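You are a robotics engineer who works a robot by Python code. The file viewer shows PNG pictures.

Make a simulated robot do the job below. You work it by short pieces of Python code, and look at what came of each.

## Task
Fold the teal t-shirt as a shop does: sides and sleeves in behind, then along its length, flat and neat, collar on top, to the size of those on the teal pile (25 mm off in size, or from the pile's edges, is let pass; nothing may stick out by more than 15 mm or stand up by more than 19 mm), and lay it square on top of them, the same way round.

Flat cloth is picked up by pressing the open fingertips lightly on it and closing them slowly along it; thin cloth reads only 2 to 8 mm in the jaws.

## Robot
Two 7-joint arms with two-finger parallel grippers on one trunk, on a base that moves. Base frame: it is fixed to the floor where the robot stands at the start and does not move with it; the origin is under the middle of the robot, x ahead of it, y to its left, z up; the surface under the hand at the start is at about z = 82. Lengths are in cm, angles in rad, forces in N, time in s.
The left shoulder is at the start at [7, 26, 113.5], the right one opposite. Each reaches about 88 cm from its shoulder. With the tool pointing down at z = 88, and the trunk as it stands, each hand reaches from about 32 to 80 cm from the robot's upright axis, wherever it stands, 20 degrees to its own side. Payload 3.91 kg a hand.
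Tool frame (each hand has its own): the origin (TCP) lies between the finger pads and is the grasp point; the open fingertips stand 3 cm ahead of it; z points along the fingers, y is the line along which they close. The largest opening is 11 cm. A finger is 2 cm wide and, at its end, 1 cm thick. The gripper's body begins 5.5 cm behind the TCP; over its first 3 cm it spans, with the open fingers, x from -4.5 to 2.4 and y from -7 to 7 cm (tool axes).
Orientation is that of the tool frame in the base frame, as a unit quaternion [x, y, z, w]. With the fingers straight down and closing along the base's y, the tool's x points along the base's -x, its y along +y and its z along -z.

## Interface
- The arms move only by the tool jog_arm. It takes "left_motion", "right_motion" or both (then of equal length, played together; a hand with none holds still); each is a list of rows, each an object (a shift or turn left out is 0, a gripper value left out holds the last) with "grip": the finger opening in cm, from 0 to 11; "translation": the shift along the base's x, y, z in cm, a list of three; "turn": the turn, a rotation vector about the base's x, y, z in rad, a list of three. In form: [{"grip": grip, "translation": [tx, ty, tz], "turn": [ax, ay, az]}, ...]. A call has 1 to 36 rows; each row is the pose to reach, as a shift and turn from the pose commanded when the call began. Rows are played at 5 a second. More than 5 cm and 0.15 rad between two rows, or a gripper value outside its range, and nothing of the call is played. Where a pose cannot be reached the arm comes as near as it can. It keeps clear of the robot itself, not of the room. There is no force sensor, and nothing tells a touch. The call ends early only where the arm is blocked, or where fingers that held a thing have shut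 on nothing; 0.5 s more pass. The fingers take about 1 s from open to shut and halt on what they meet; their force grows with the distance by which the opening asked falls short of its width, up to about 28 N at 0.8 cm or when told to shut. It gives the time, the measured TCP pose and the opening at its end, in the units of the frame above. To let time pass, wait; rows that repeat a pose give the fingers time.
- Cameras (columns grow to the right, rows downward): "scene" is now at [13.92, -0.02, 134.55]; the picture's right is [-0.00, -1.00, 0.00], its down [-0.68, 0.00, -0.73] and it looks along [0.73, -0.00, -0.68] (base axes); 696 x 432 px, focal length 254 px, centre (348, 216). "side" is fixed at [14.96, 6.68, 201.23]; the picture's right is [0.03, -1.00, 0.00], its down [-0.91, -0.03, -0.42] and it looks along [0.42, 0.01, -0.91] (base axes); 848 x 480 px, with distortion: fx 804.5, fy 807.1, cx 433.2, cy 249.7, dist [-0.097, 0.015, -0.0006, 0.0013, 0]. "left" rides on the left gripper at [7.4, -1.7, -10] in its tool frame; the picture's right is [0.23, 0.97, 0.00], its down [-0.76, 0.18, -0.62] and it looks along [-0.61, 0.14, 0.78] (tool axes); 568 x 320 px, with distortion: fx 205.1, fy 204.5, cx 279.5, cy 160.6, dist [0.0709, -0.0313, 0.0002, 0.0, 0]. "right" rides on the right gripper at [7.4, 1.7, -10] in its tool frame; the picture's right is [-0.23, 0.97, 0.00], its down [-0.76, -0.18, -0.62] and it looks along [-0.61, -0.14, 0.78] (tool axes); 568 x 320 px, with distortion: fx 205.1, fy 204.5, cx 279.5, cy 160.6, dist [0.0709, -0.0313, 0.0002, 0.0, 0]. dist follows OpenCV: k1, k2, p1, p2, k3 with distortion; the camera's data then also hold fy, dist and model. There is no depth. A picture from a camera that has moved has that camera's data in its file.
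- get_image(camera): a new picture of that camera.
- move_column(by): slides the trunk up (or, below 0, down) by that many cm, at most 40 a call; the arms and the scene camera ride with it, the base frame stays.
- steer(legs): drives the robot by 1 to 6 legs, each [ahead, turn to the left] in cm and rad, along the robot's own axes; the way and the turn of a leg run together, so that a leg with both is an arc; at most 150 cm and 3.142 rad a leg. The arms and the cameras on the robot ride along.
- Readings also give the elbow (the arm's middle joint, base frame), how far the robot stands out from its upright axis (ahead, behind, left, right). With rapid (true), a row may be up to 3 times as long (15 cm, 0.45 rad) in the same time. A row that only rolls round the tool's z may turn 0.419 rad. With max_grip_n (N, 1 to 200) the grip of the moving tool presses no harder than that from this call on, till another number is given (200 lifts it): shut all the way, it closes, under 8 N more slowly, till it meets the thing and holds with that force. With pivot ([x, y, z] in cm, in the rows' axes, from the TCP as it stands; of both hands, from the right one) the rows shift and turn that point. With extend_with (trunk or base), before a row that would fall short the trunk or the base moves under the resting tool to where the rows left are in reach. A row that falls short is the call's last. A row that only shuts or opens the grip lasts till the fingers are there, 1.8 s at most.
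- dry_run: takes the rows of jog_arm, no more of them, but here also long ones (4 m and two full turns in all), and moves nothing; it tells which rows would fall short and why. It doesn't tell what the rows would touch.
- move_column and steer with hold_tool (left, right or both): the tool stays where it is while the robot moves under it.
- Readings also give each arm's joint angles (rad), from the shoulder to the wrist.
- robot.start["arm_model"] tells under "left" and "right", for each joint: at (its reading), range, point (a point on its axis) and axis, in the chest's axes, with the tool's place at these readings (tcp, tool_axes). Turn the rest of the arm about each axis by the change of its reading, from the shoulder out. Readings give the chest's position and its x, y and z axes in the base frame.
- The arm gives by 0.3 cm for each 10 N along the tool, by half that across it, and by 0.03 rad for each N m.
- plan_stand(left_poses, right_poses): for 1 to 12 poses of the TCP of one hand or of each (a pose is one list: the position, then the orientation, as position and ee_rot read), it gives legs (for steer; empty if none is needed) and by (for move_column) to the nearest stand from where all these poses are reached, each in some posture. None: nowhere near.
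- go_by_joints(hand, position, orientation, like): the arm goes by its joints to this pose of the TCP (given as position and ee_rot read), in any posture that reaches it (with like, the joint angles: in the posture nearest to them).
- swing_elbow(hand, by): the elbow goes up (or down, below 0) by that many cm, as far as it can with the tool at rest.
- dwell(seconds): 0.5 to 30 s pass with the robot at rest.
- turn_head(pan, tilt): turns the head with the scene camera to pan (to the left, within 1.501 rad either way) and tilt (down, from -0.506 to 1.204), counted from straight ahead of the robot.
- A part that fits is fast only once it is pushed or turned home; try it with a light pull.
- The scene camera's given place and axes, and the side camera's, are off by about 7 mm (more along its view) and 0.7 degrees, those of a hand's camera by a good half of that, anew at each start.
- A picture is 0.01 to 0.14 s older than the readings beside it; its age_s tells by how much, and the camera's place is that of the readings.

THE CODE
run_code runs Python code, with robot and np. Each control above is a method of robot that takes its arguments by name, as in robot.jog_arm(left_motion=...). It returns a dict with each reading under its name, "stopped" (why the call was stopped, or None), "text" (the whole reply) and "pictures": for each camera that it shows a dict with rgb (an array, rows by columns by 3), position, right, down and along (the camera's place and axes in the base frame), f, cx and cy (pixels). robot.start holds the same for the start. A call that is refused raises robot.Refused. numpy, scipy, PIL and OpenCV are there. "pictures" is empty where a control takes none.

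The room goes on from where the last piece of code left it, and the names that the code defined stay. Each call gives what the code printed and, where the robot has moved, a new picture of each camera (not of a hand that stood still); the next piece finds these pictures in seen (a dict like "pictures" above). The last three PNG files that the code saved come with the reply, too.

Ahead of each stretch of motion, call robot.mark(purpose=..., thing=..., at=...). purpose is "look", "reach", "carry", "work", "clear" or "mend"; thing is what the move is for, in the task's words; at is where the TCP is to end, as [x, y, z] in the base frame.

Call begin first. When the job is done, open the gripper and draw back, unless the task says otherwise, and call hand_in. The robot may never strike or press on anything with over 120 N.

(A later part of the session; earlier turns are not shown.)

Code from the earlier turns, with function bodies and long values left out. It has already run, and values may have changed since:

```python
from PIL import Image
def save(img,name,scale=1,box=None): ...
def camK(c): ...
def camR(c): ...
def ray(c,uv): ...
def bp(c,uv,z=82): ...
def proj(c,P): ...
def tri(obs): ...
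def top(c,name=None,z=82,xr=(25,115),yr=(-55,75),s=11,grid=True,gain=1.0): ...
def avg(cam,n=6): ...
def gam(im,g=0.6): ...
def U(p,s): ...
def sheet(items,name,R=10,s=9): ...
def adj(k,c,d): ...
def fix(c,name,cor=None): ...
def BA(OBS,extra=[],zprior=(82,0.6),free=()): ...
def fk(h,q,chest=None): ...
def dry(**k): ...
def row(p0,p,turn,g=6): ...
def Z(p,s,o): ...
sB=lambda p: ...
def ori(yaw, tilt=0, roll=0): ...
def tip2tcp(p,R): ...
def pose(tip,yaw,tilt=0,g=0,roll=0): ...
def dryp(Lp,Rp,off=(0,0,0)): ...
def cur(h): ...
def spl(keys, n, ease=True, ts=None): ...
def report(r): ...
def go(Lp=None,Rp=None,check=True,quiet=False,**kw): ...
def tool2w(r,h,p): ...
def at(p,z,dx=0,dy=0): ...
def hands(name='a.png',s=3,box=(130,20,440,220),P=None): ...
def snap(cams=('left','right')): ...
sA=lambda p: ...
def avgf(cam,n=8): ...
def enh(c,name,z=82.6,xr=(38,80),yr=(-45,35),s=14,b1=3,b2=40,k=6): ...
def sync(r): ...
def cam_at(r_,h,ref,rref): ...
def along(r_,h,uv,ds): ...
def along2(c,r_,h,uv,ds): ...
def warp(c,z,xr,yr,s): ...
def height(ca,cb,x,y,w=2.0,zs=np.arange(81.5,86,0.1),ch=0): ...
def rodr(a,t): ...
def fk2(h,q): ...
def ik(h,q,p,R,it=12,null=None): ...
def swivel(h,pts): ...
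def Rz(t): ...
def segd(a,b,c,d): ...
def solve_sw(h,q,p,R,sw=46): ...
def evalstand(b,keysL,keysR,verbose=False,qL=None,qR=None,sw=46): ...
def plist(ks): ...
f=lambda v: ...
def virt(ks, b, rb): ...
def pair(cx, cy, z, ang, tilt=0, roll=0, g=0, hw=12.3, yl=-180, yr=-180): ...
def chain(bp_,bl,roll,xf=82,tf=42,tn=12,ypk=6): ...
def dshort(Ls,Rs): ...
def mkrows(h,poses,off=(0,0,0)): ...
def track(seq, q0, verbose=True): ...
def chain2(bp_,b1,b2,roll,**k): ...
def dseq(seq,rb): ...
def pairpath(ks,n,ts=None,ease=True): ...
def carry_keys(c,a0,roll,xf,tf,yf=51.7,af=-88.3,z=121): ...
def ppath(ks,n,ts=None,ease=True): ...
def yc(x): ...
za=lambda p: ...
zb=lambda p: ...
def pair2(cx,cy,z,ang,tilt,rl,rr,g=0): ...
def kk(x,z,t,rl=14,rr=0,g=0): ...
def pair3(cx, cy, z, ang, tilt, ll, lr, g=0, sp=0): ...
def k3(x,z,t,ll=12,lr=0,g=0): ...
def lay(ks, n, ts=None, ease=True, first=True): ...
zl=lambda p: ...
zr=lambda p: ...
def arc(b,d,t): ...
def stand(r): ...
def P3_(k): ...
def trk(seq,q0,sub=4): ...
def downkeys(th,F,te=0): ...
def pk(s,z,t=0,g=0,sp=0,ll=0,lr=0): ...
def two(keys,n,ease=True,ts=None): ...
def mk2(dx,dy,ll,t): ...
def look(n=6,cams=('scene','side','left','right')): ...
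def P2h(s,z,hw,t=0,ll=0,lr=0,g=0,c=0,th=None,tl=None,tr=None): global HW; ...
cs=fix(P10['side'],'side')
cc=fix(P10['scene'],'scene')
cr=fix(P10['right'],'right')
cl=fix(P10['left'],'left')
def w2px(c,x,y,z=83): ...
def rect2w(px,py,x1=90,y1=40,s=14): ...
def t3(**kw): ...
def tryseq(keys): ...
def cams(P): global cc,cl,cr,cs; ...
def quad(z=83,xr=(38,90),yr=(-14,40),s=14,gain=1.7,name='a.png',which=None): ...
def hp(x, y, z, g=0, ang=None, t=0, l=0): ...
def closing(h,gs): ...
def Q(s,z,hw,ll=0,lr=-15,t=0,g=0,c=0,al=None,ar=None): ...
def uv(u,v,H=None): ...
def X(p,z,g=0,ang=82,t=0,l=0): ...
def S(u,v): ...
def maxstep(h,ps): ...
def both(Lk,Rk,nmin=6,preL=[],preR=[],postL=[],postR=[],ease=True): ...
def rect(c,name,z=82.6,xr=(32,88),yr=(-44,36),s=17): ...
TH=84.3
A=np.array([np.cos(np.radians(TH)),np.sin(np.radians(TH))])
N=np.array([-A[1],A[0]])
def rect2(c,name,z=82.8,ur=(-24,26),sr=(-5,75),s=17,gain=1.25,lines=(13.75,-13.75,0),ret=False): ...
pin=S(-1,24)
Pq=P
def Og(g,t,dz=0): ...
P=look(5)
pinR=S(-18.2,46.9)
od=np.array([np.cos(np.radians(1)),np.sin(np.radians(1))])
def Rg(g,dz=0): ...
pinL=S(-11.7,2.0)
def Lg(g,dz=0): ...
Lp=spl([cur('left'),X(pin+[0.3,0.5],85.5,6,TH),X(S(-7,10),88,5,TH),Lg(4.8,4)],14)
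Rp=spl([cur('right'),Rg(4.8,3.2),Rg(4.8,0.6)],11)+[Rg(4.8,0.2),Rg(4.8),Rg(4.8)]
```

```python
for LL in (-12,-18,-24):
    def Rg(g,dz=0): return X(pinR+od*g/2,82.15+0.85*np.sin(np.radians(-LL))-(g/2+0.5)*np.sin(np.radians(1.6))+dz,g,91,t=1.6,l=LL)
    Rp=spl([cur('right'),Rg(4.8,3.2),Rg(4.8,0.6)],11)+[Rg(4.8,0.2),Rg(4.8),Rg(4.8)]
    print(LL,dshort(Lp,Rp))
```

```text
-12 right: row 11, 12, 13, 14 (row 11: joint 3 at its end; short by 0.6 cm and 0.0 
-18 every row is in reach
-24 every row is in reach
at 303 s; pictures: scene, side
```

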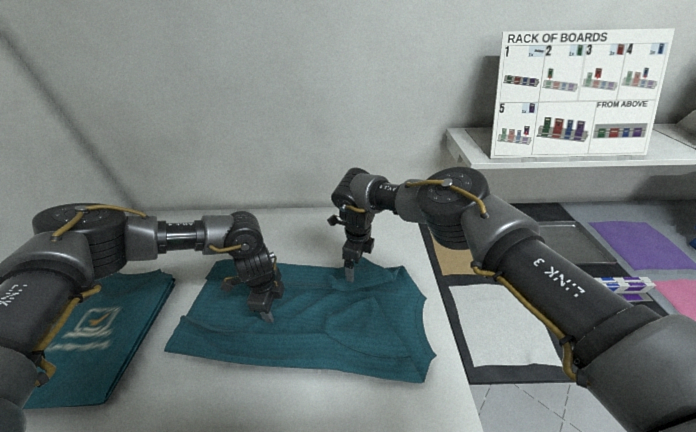

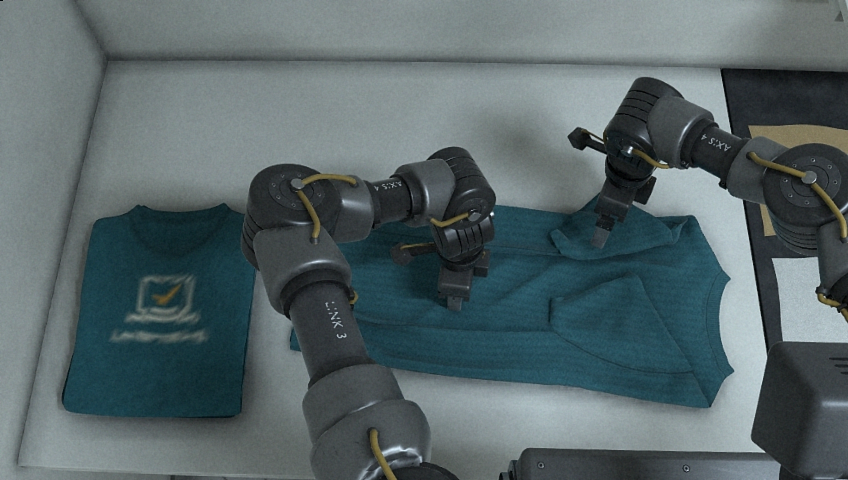

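```python
LL=-19; pinR=S(-18.2,46.3)
Rp=spl([cur('right'),Rg(4.8,3.2),Rg(4.8,0.6)],11)+[Rg(4.8,0.2),Rg(4.8),Rg(4.8)]
r=go(Lp,Rp)
P=look(5); cams(P); hands('a.png',s=3,box=(130,0,430,220),P=P); rect2(cl,'b.png',82.6,(-20,4),(-6,14),35)
```

```text
t 306.3 stopped None
left tcp [74.54 26.25 89.3 ] tip [74.43 26.26 86.3 ] err [-0.03 -0.02 -0.11] rot [ 0.05 -0.09 -0.14] g 4.96 q [1.47, 0.62, -1.981, 0.981, -1.166, 0.194, 0.304] elbow [53.7, 28.7, 125.1]
right tcp [ 81.29 -19.56  85.26] tip [ 81.2  -18.59  82.42] err [-0.12  0.05  0.08] rot [-0.01 -0.03 -0.08] g 4.9 q [1.307, -0.223, -2.459, 0.307, -0.604, 0.86, -2.04] elbow [56.5, -32.7, 117.8]
base [14.91, -17.06, 0.004] chest [14.84, -17.16, 129.58] out [72.0, 28.0, 53.0, 33.0]
at 306 s; pictures: scene, right, left, side, a.png, b.png
```

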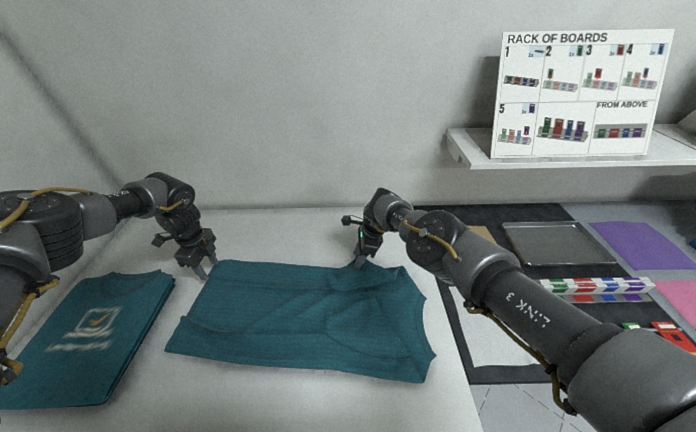

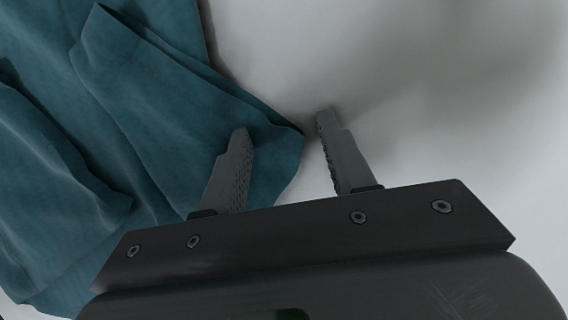

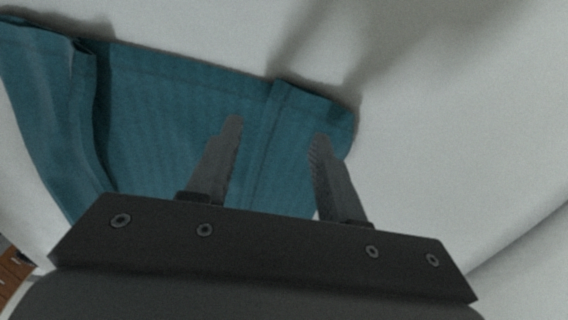

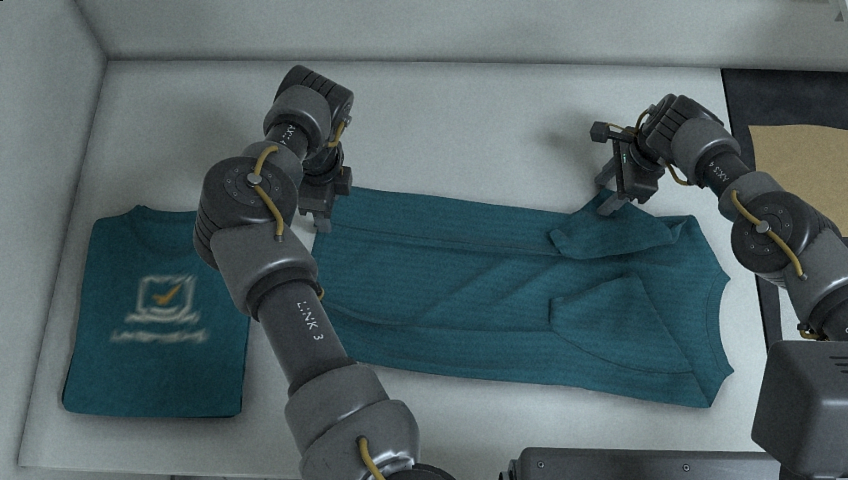

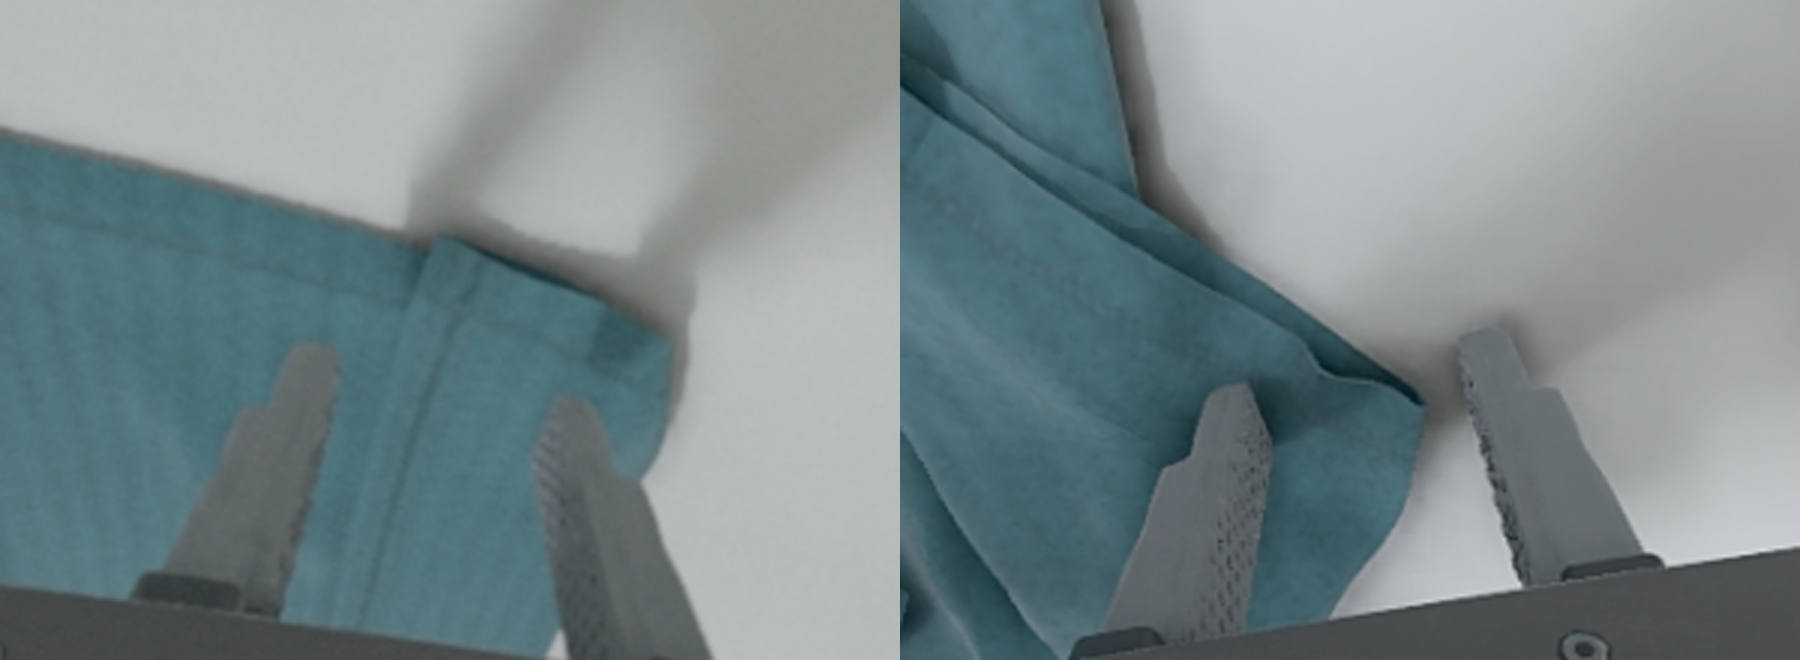

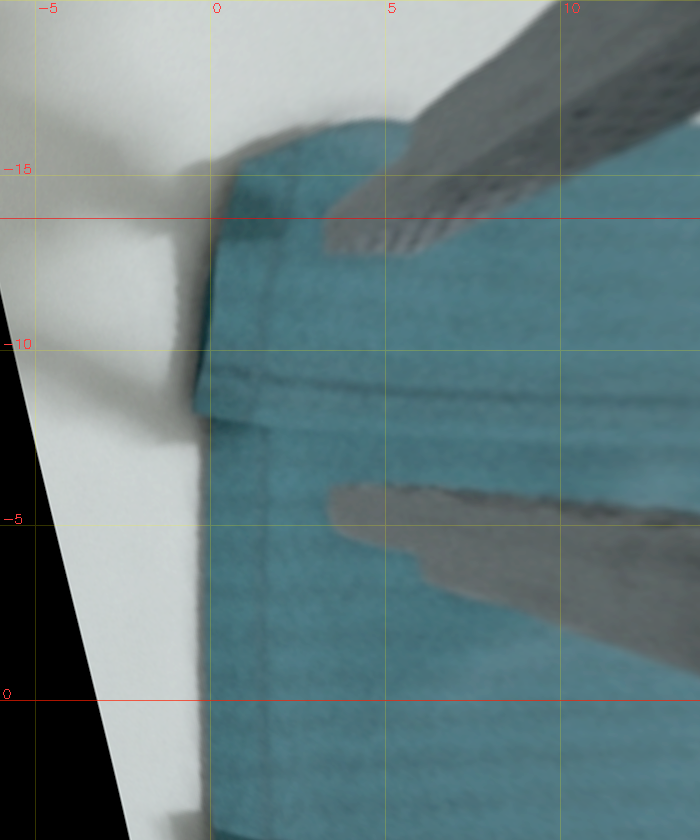

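```python
gs=np.linspace(4.8,1.5,9)[1:]
Lp=spl([cur('left'),Lg(4.8,0.6)],4)+[Lg(4.8)]*2+[Lg(g,0.2*max(0,(2.6-g)/1.1)) for g in gs]
k=Lg(0.7,0.3); Lp+=[(k[0],k[1],0)]*4
Rp=[Rg(4.8,-0.05)]*6+[Rg(g,-0.05) for g in gs]
k=Rg(0.7,-0.03); Rp+=[(k[0],k[1],0)]*4
Lp+=spl([Lp[-1],X(S(-11.8,2),85.2,0,TH)],4); Rp+=spl([Rp[-1],X(S(-17.3,46.8),86.5,0,91,l=-15)],4)
r=go(Lp,Rp)
P=look(5); cams(P); hands('a.png',s=3,box=(130,0,430,220),P=P); rect2(cs,'b.png')
```

```text
t 311.2 stopped None
left tcp [76.94 25.98 88.15] tip [76.93 25.99 85.15] err [-0.   -0.06 -0.05] rot [0.17 0.15 0.11] g 0.58 q [1.435, 0.548, -1.988, 0.824, -1.127, 0.23, 0.25] elbow [54.9, 26.3, 123.8]
right tcp [ 77.91 -19.85  89.41] tip [ 77.9  -19.08  86.51] err [-0.07  0.01  0.01] rot [-0.21  0.05 -0.18] g 0.31 q [1.478, -0.024, -2.096, 0.876, -0.869, 0.391, -2.093] elbow [59.4, -39.4, 124.6]
base [14.91, -17.06, 0.004] chest [14.87, -17.17, 129.57] out [69.0, 28.0, 53.0, 33.0]
at 311 s; pictures: scene, right, left, side, a.png, b.png
```

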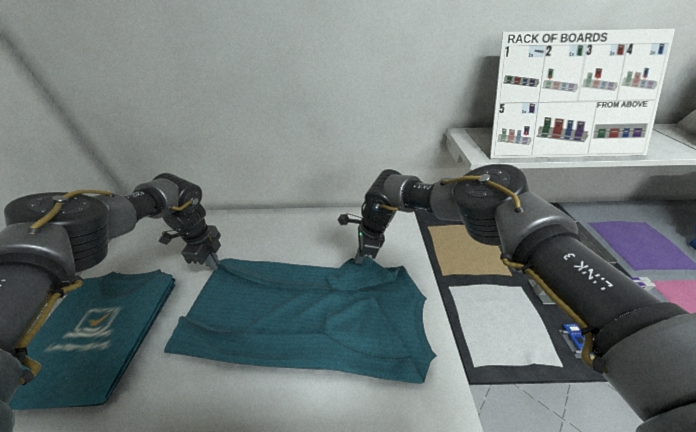

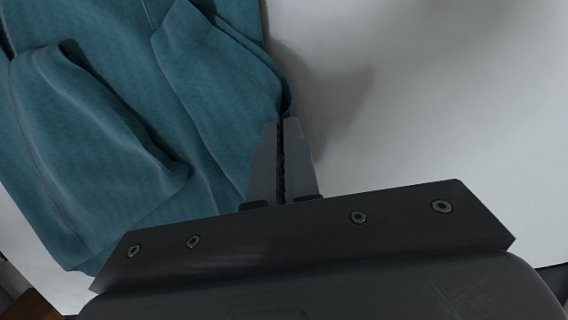

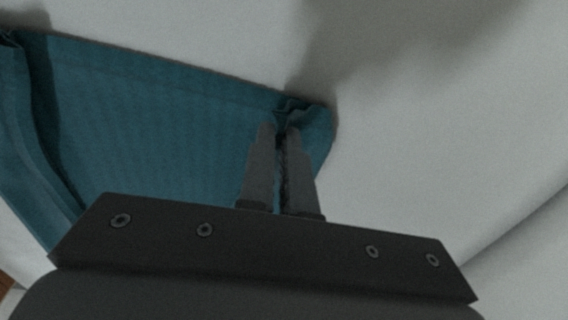

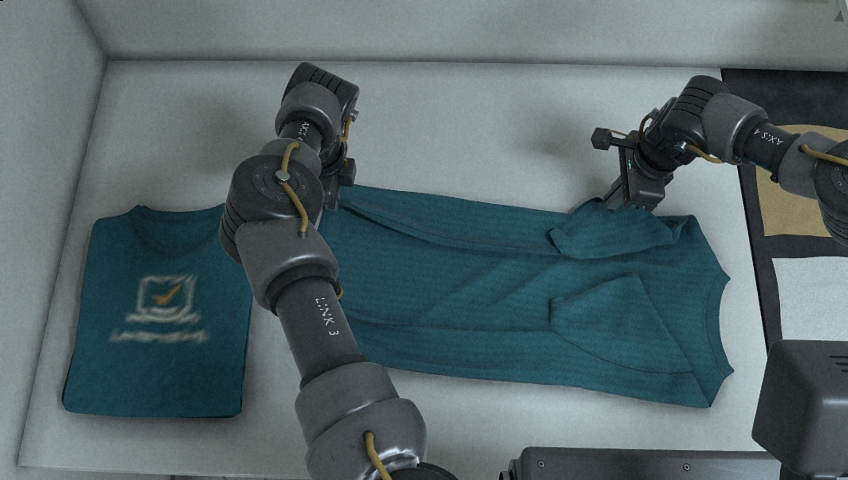

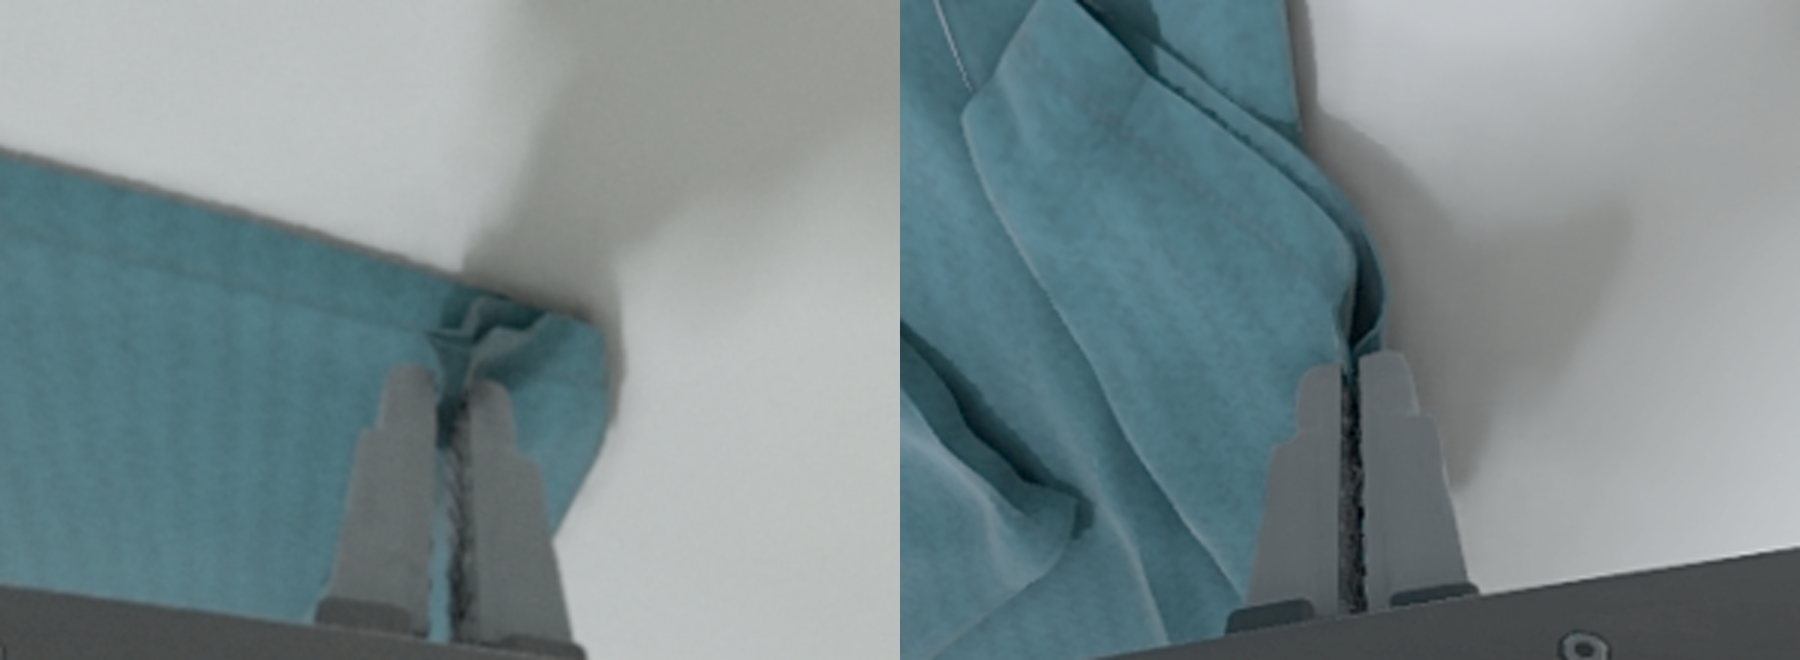

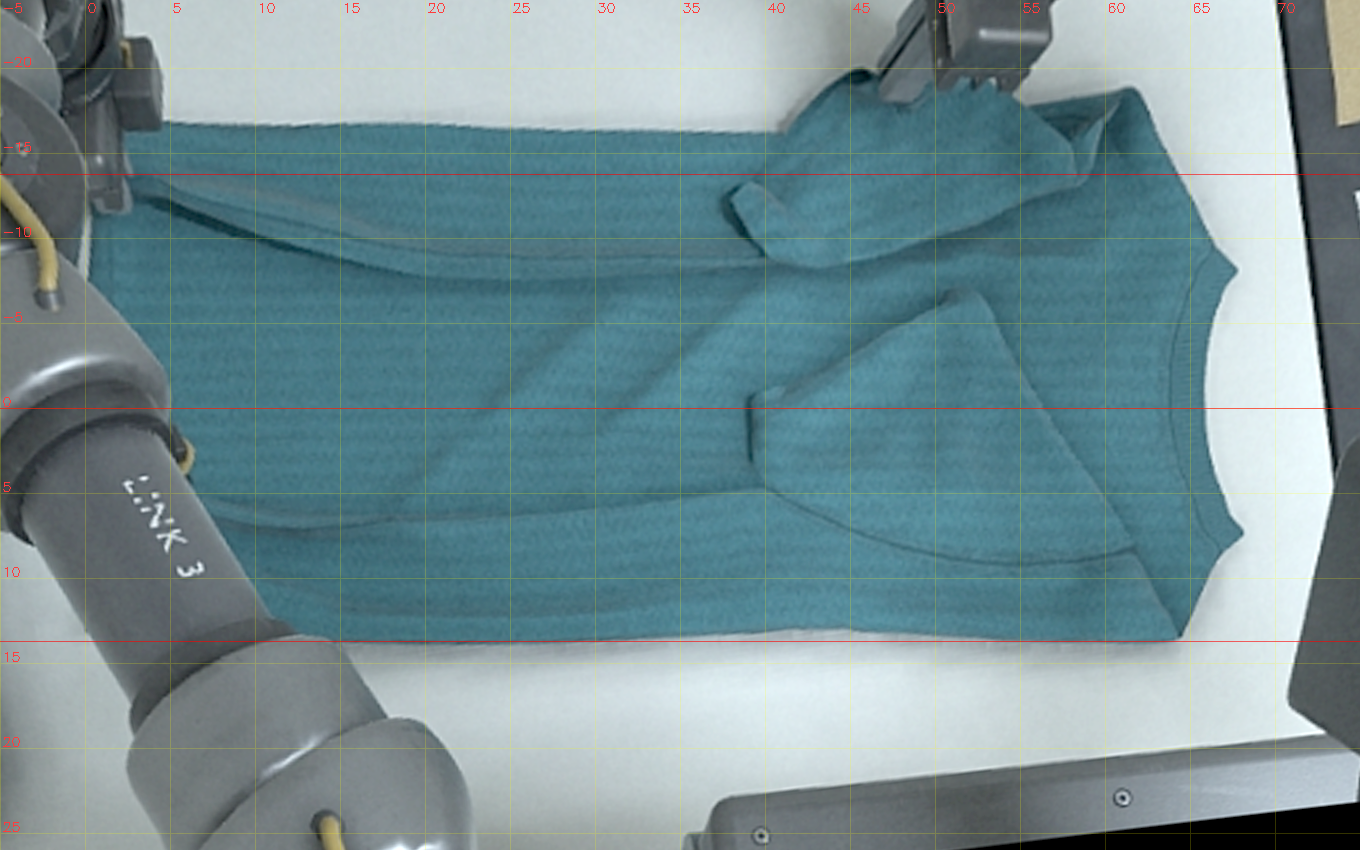

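```python
import inspect
P=look(4); cams(P)
rect2(cs,'a.png',ur=(-34,24),sr=(-5,75),s=15)
rect2(cc,'b.png',ur=(-34,24),sr=(-5,75),s=15)
hands('c.png',P=P,s=2,box=(60,0,500,300))
print(S(-17.3,46.8),A,N)
```

```text
[ 77.97 -19.09] [0.1 1. ] [-1.   0.1]
at 311 s; pictures: a.png, b.png, c.png
```

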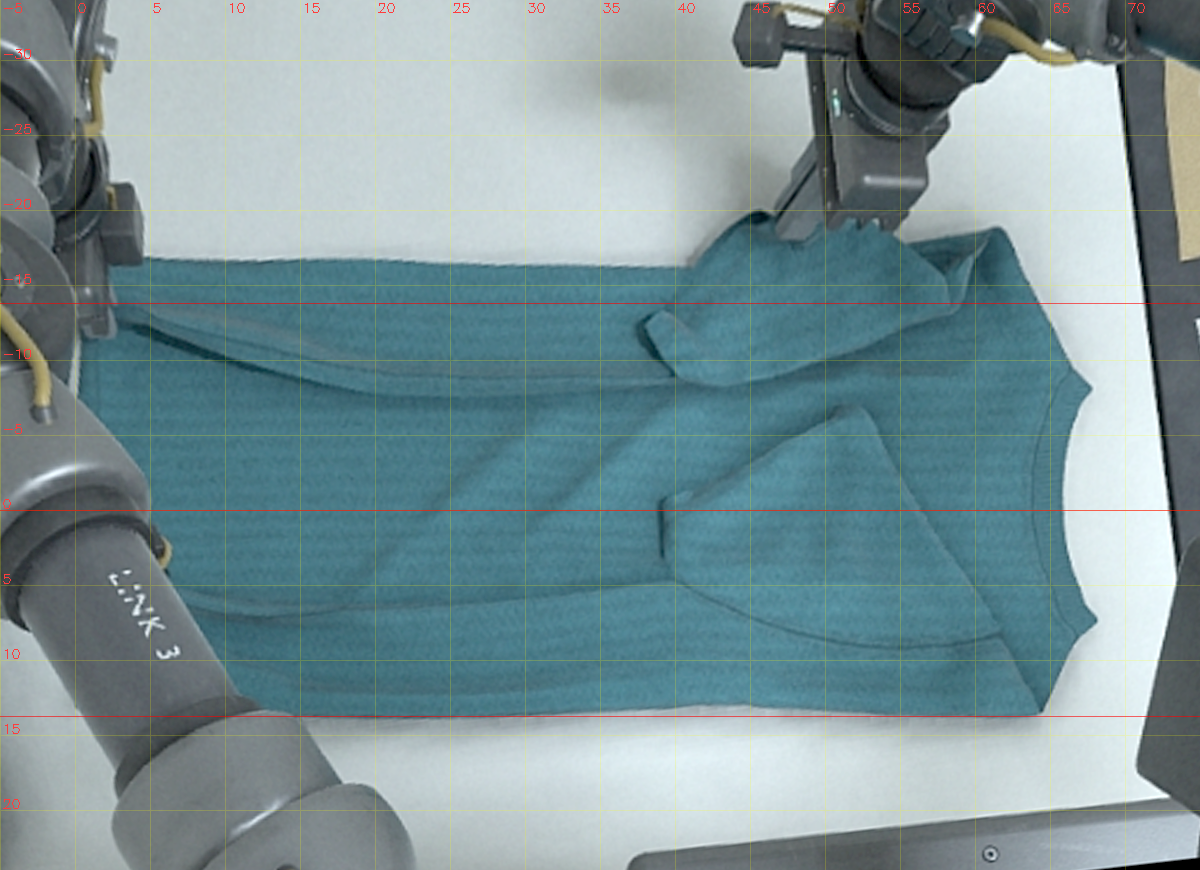

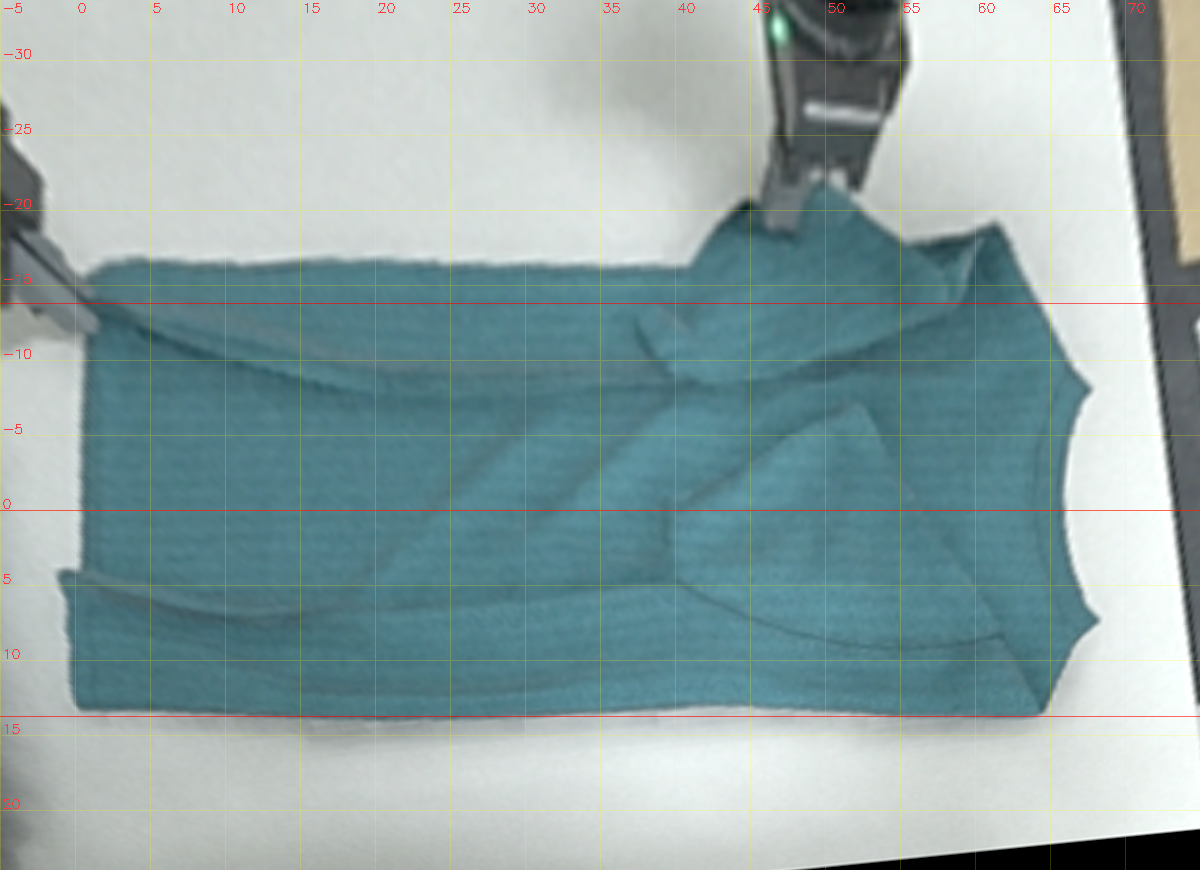

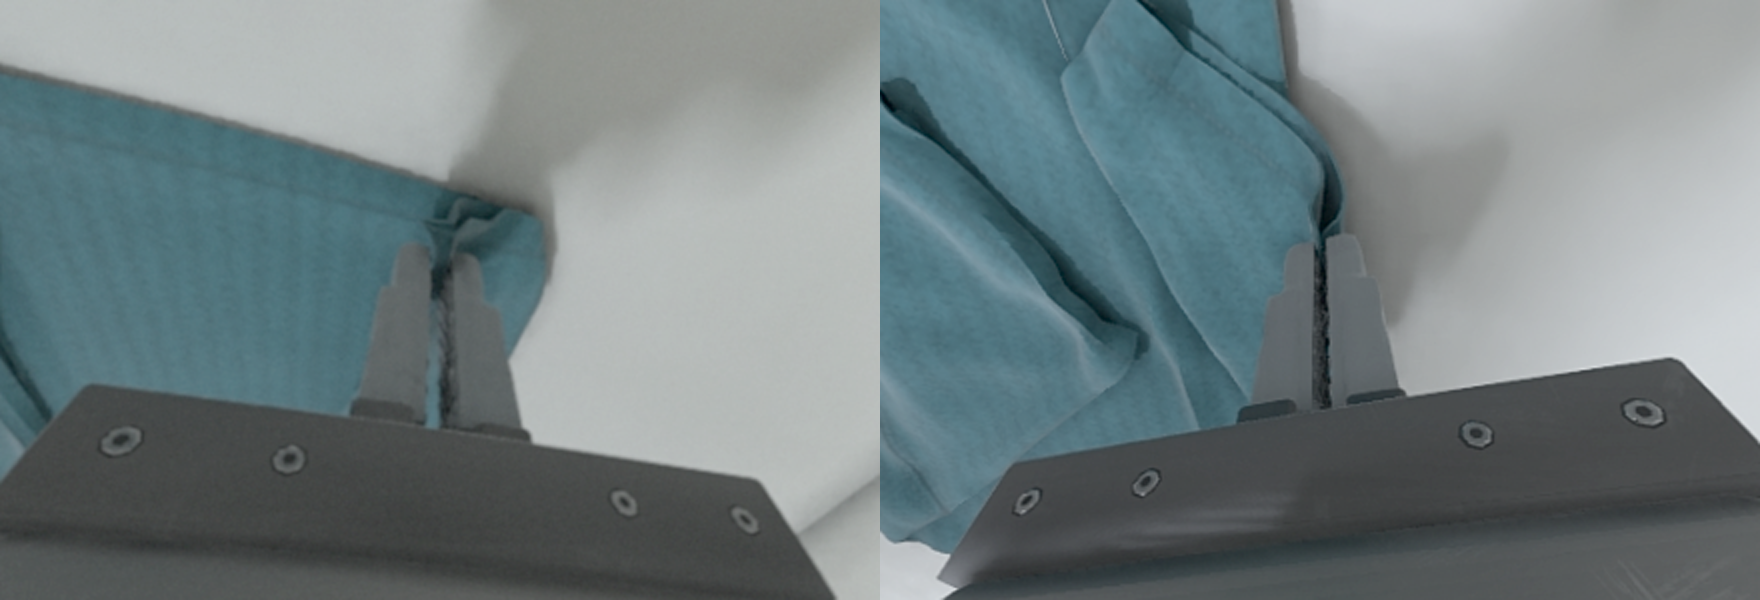

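```python
robot.mark(purpose="work",thing="teal t-shirt: far side and sleeve folded in behind",at=[*S(3.5,50).round(1).tolist(),88.0])
Lk=[X(S(-10.5,2),86.0,0,ang=TH)]
Rk=[X(S(-16,48.3),92.5,0,ang=93,l=-10),X(S(-12.5,50),98.3,0,ang=96,l=-4)]
Lp,Rp=both(Lk,Rk,nmin=8)
n=max(len(Lp),len(Rp)); print(len(Lp),len(Rp))
r=go(Lp,Rp)
P=look(4); cams(P)
rect2(cs,'a.png',ur=(-34,24),sr=(-5,75),s=15)
rect2(cc,'b.png',ur=(-34,24),sr=(-5,75),s=15)
hands('c.png',P=P,s=2,box=(60,0,500,300))
```

```text
8 8
t 313.1 stopped None
left tcp [75.63 26.13 88.93] tip [75.62 26.14 85.93] err [-0.02 -0.04 -0.07] rot [0.17 0.15 0.11] g 0.58 q [1.452, 0.611, -1.958, 0.948, -1.143, 0.176, 0.291] elbow [53.9, 28.4, 124.6]
right tcp [ 72.84 -22.03 101.29] tip [ 72.82 -21.81  98.3 ] err [-0.05 -0.03 -0.  ] rot [ 0.15 -0.12  0.08] g 0.31 q [1.756, 0.059, -2.023, 1.328, -1.114, 0.309, -1.939] elbow [59.5, -42.4, 135.2]
base [14.91, -17.06, 0.004] chest [14.84, -17.18, 129.57] out [67.0, 28.0, 53.0, 33.0]
at 314 s; pictures: scene, right, left, side, a.png, b.png, c.png
```

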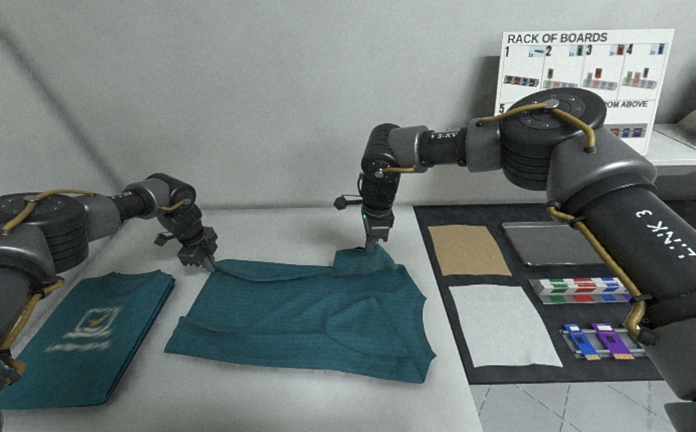

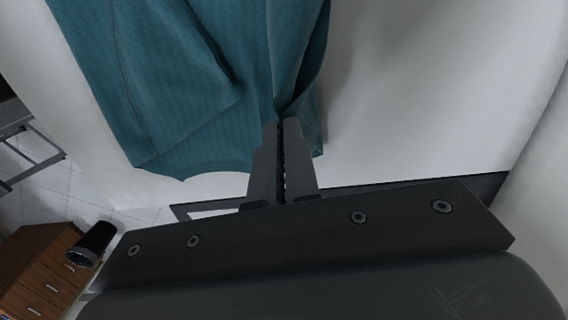

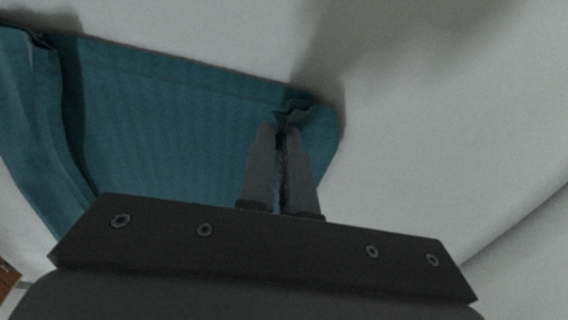

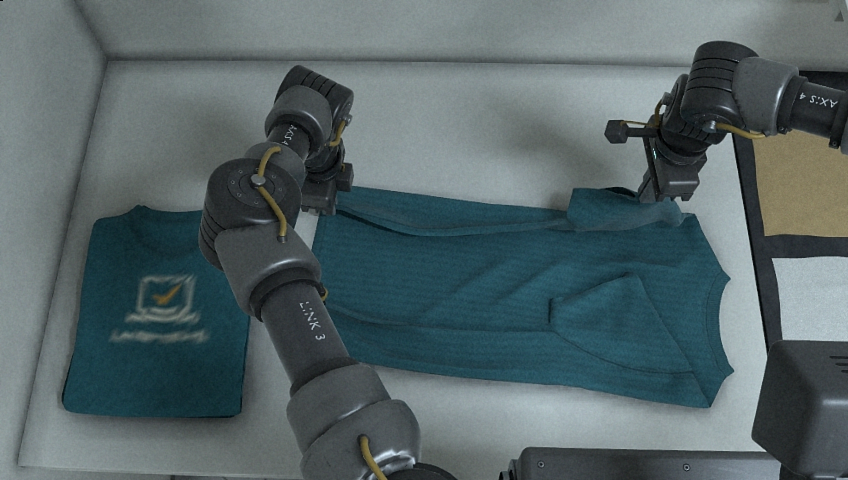

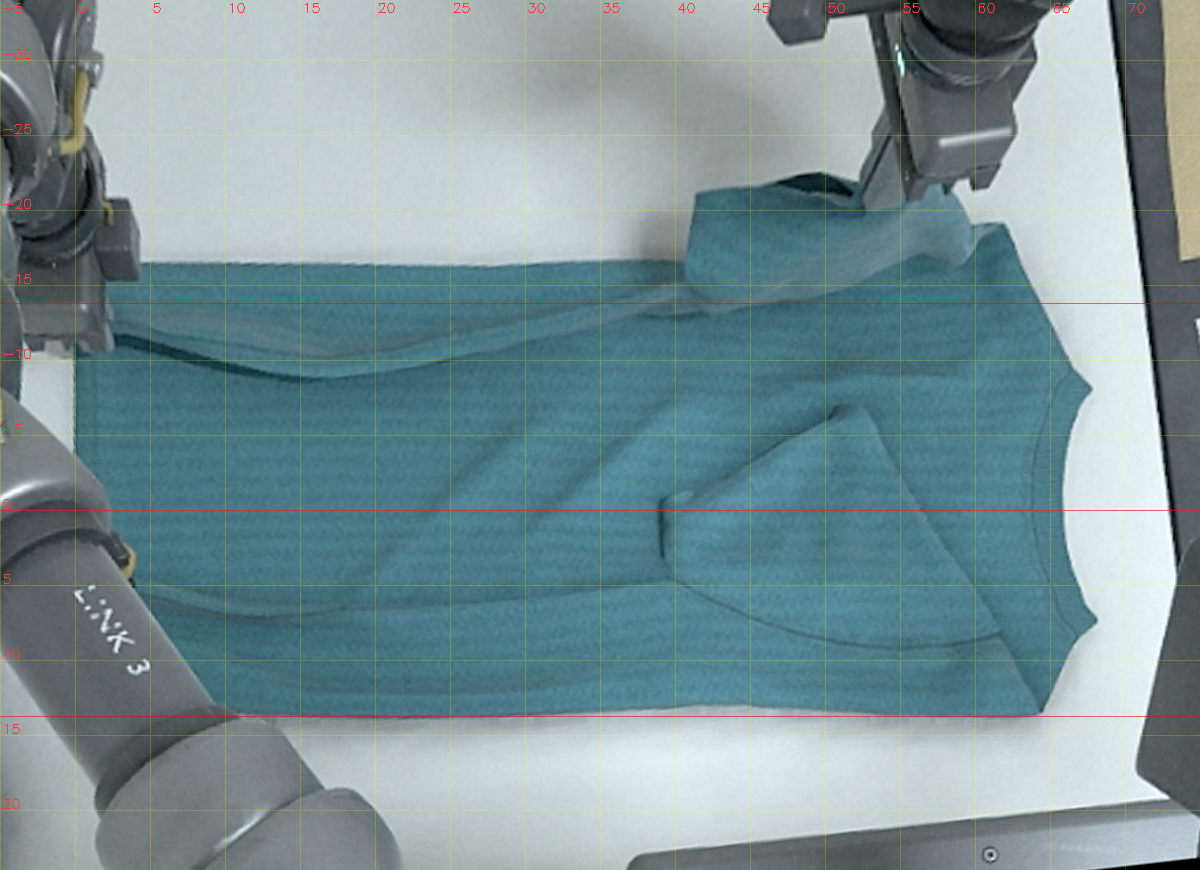

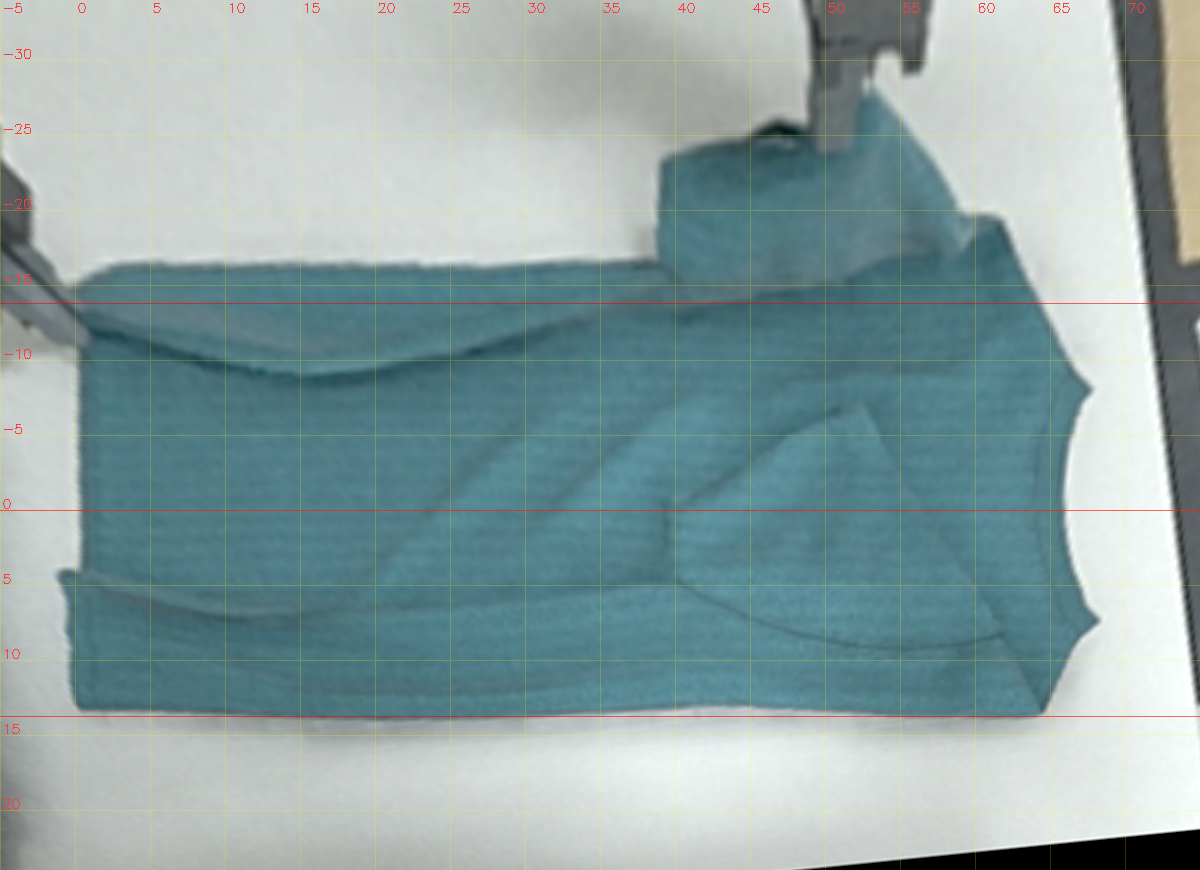

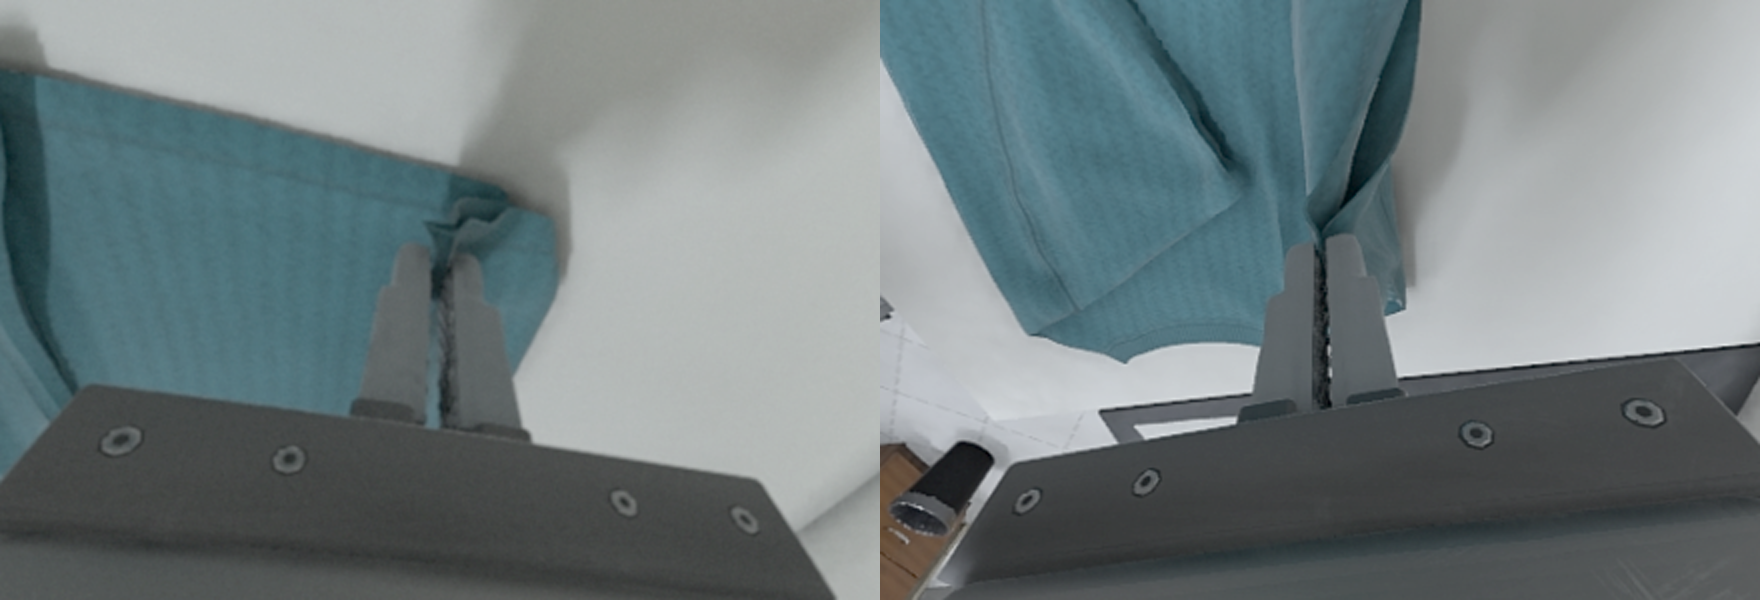

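```python
Lk=[X(S(-8.7,2),85.5,0,ang=TH),X(S(-7.3,2),84.2,0,ang=TH)]
Rk=[X(S(-5.5,50.2),96.3,0,ang=96,l=0),X(S(0,50.2),91,0,ang=96,l=0),X(S(2.3,50.2),86.2,0,ang=96,l=0)]
Lp,Rp=both(Lk,Rk,nmin=11)
r=go(Lp,Rp)
P=look(4); cams(P)
rect2(cs,'a.png',ur=(-30,24),sr=(-5,75),s=15)
rect2(cc,'b.png',ur=(-30,24),sr=(-5,75),s=15)
hands('c.png',P=P,s=2,box=(60,0,500,300))
```

```text
t 316.2 stopped None
left tcp [72.5  26.48 87.14] tip [72.49 26.49 84.14] err [ 0.03 -0.   -0.06] rot [0.17 0.15 0.11] g 0.58 q [1.44, 0.698, -1.972, 1.129, -1.091, 0.106, 0.374] elbow [52.0, 31.2, 124.3]
right tcp [ 58.03 -20.49  89.14] tip [ 58.01 -20.49  86.14] err [-0.1   0.03 -0.06] rot [-0.02  0.32 -0.09] g 0.31 q [1.532, 0.026, -2.049, 1.74, -1.101, -0.11, -1.545] elbow [59.8, -41.2, 126.6]
base [14.91, -17.06, 0.004] chest [14.87, -17.17, 129.46] out [64.0, 28.0, 56.0, 33.0]
at 317 s; pictures: scene, right, left, side, a.png, b.png, c.png
```

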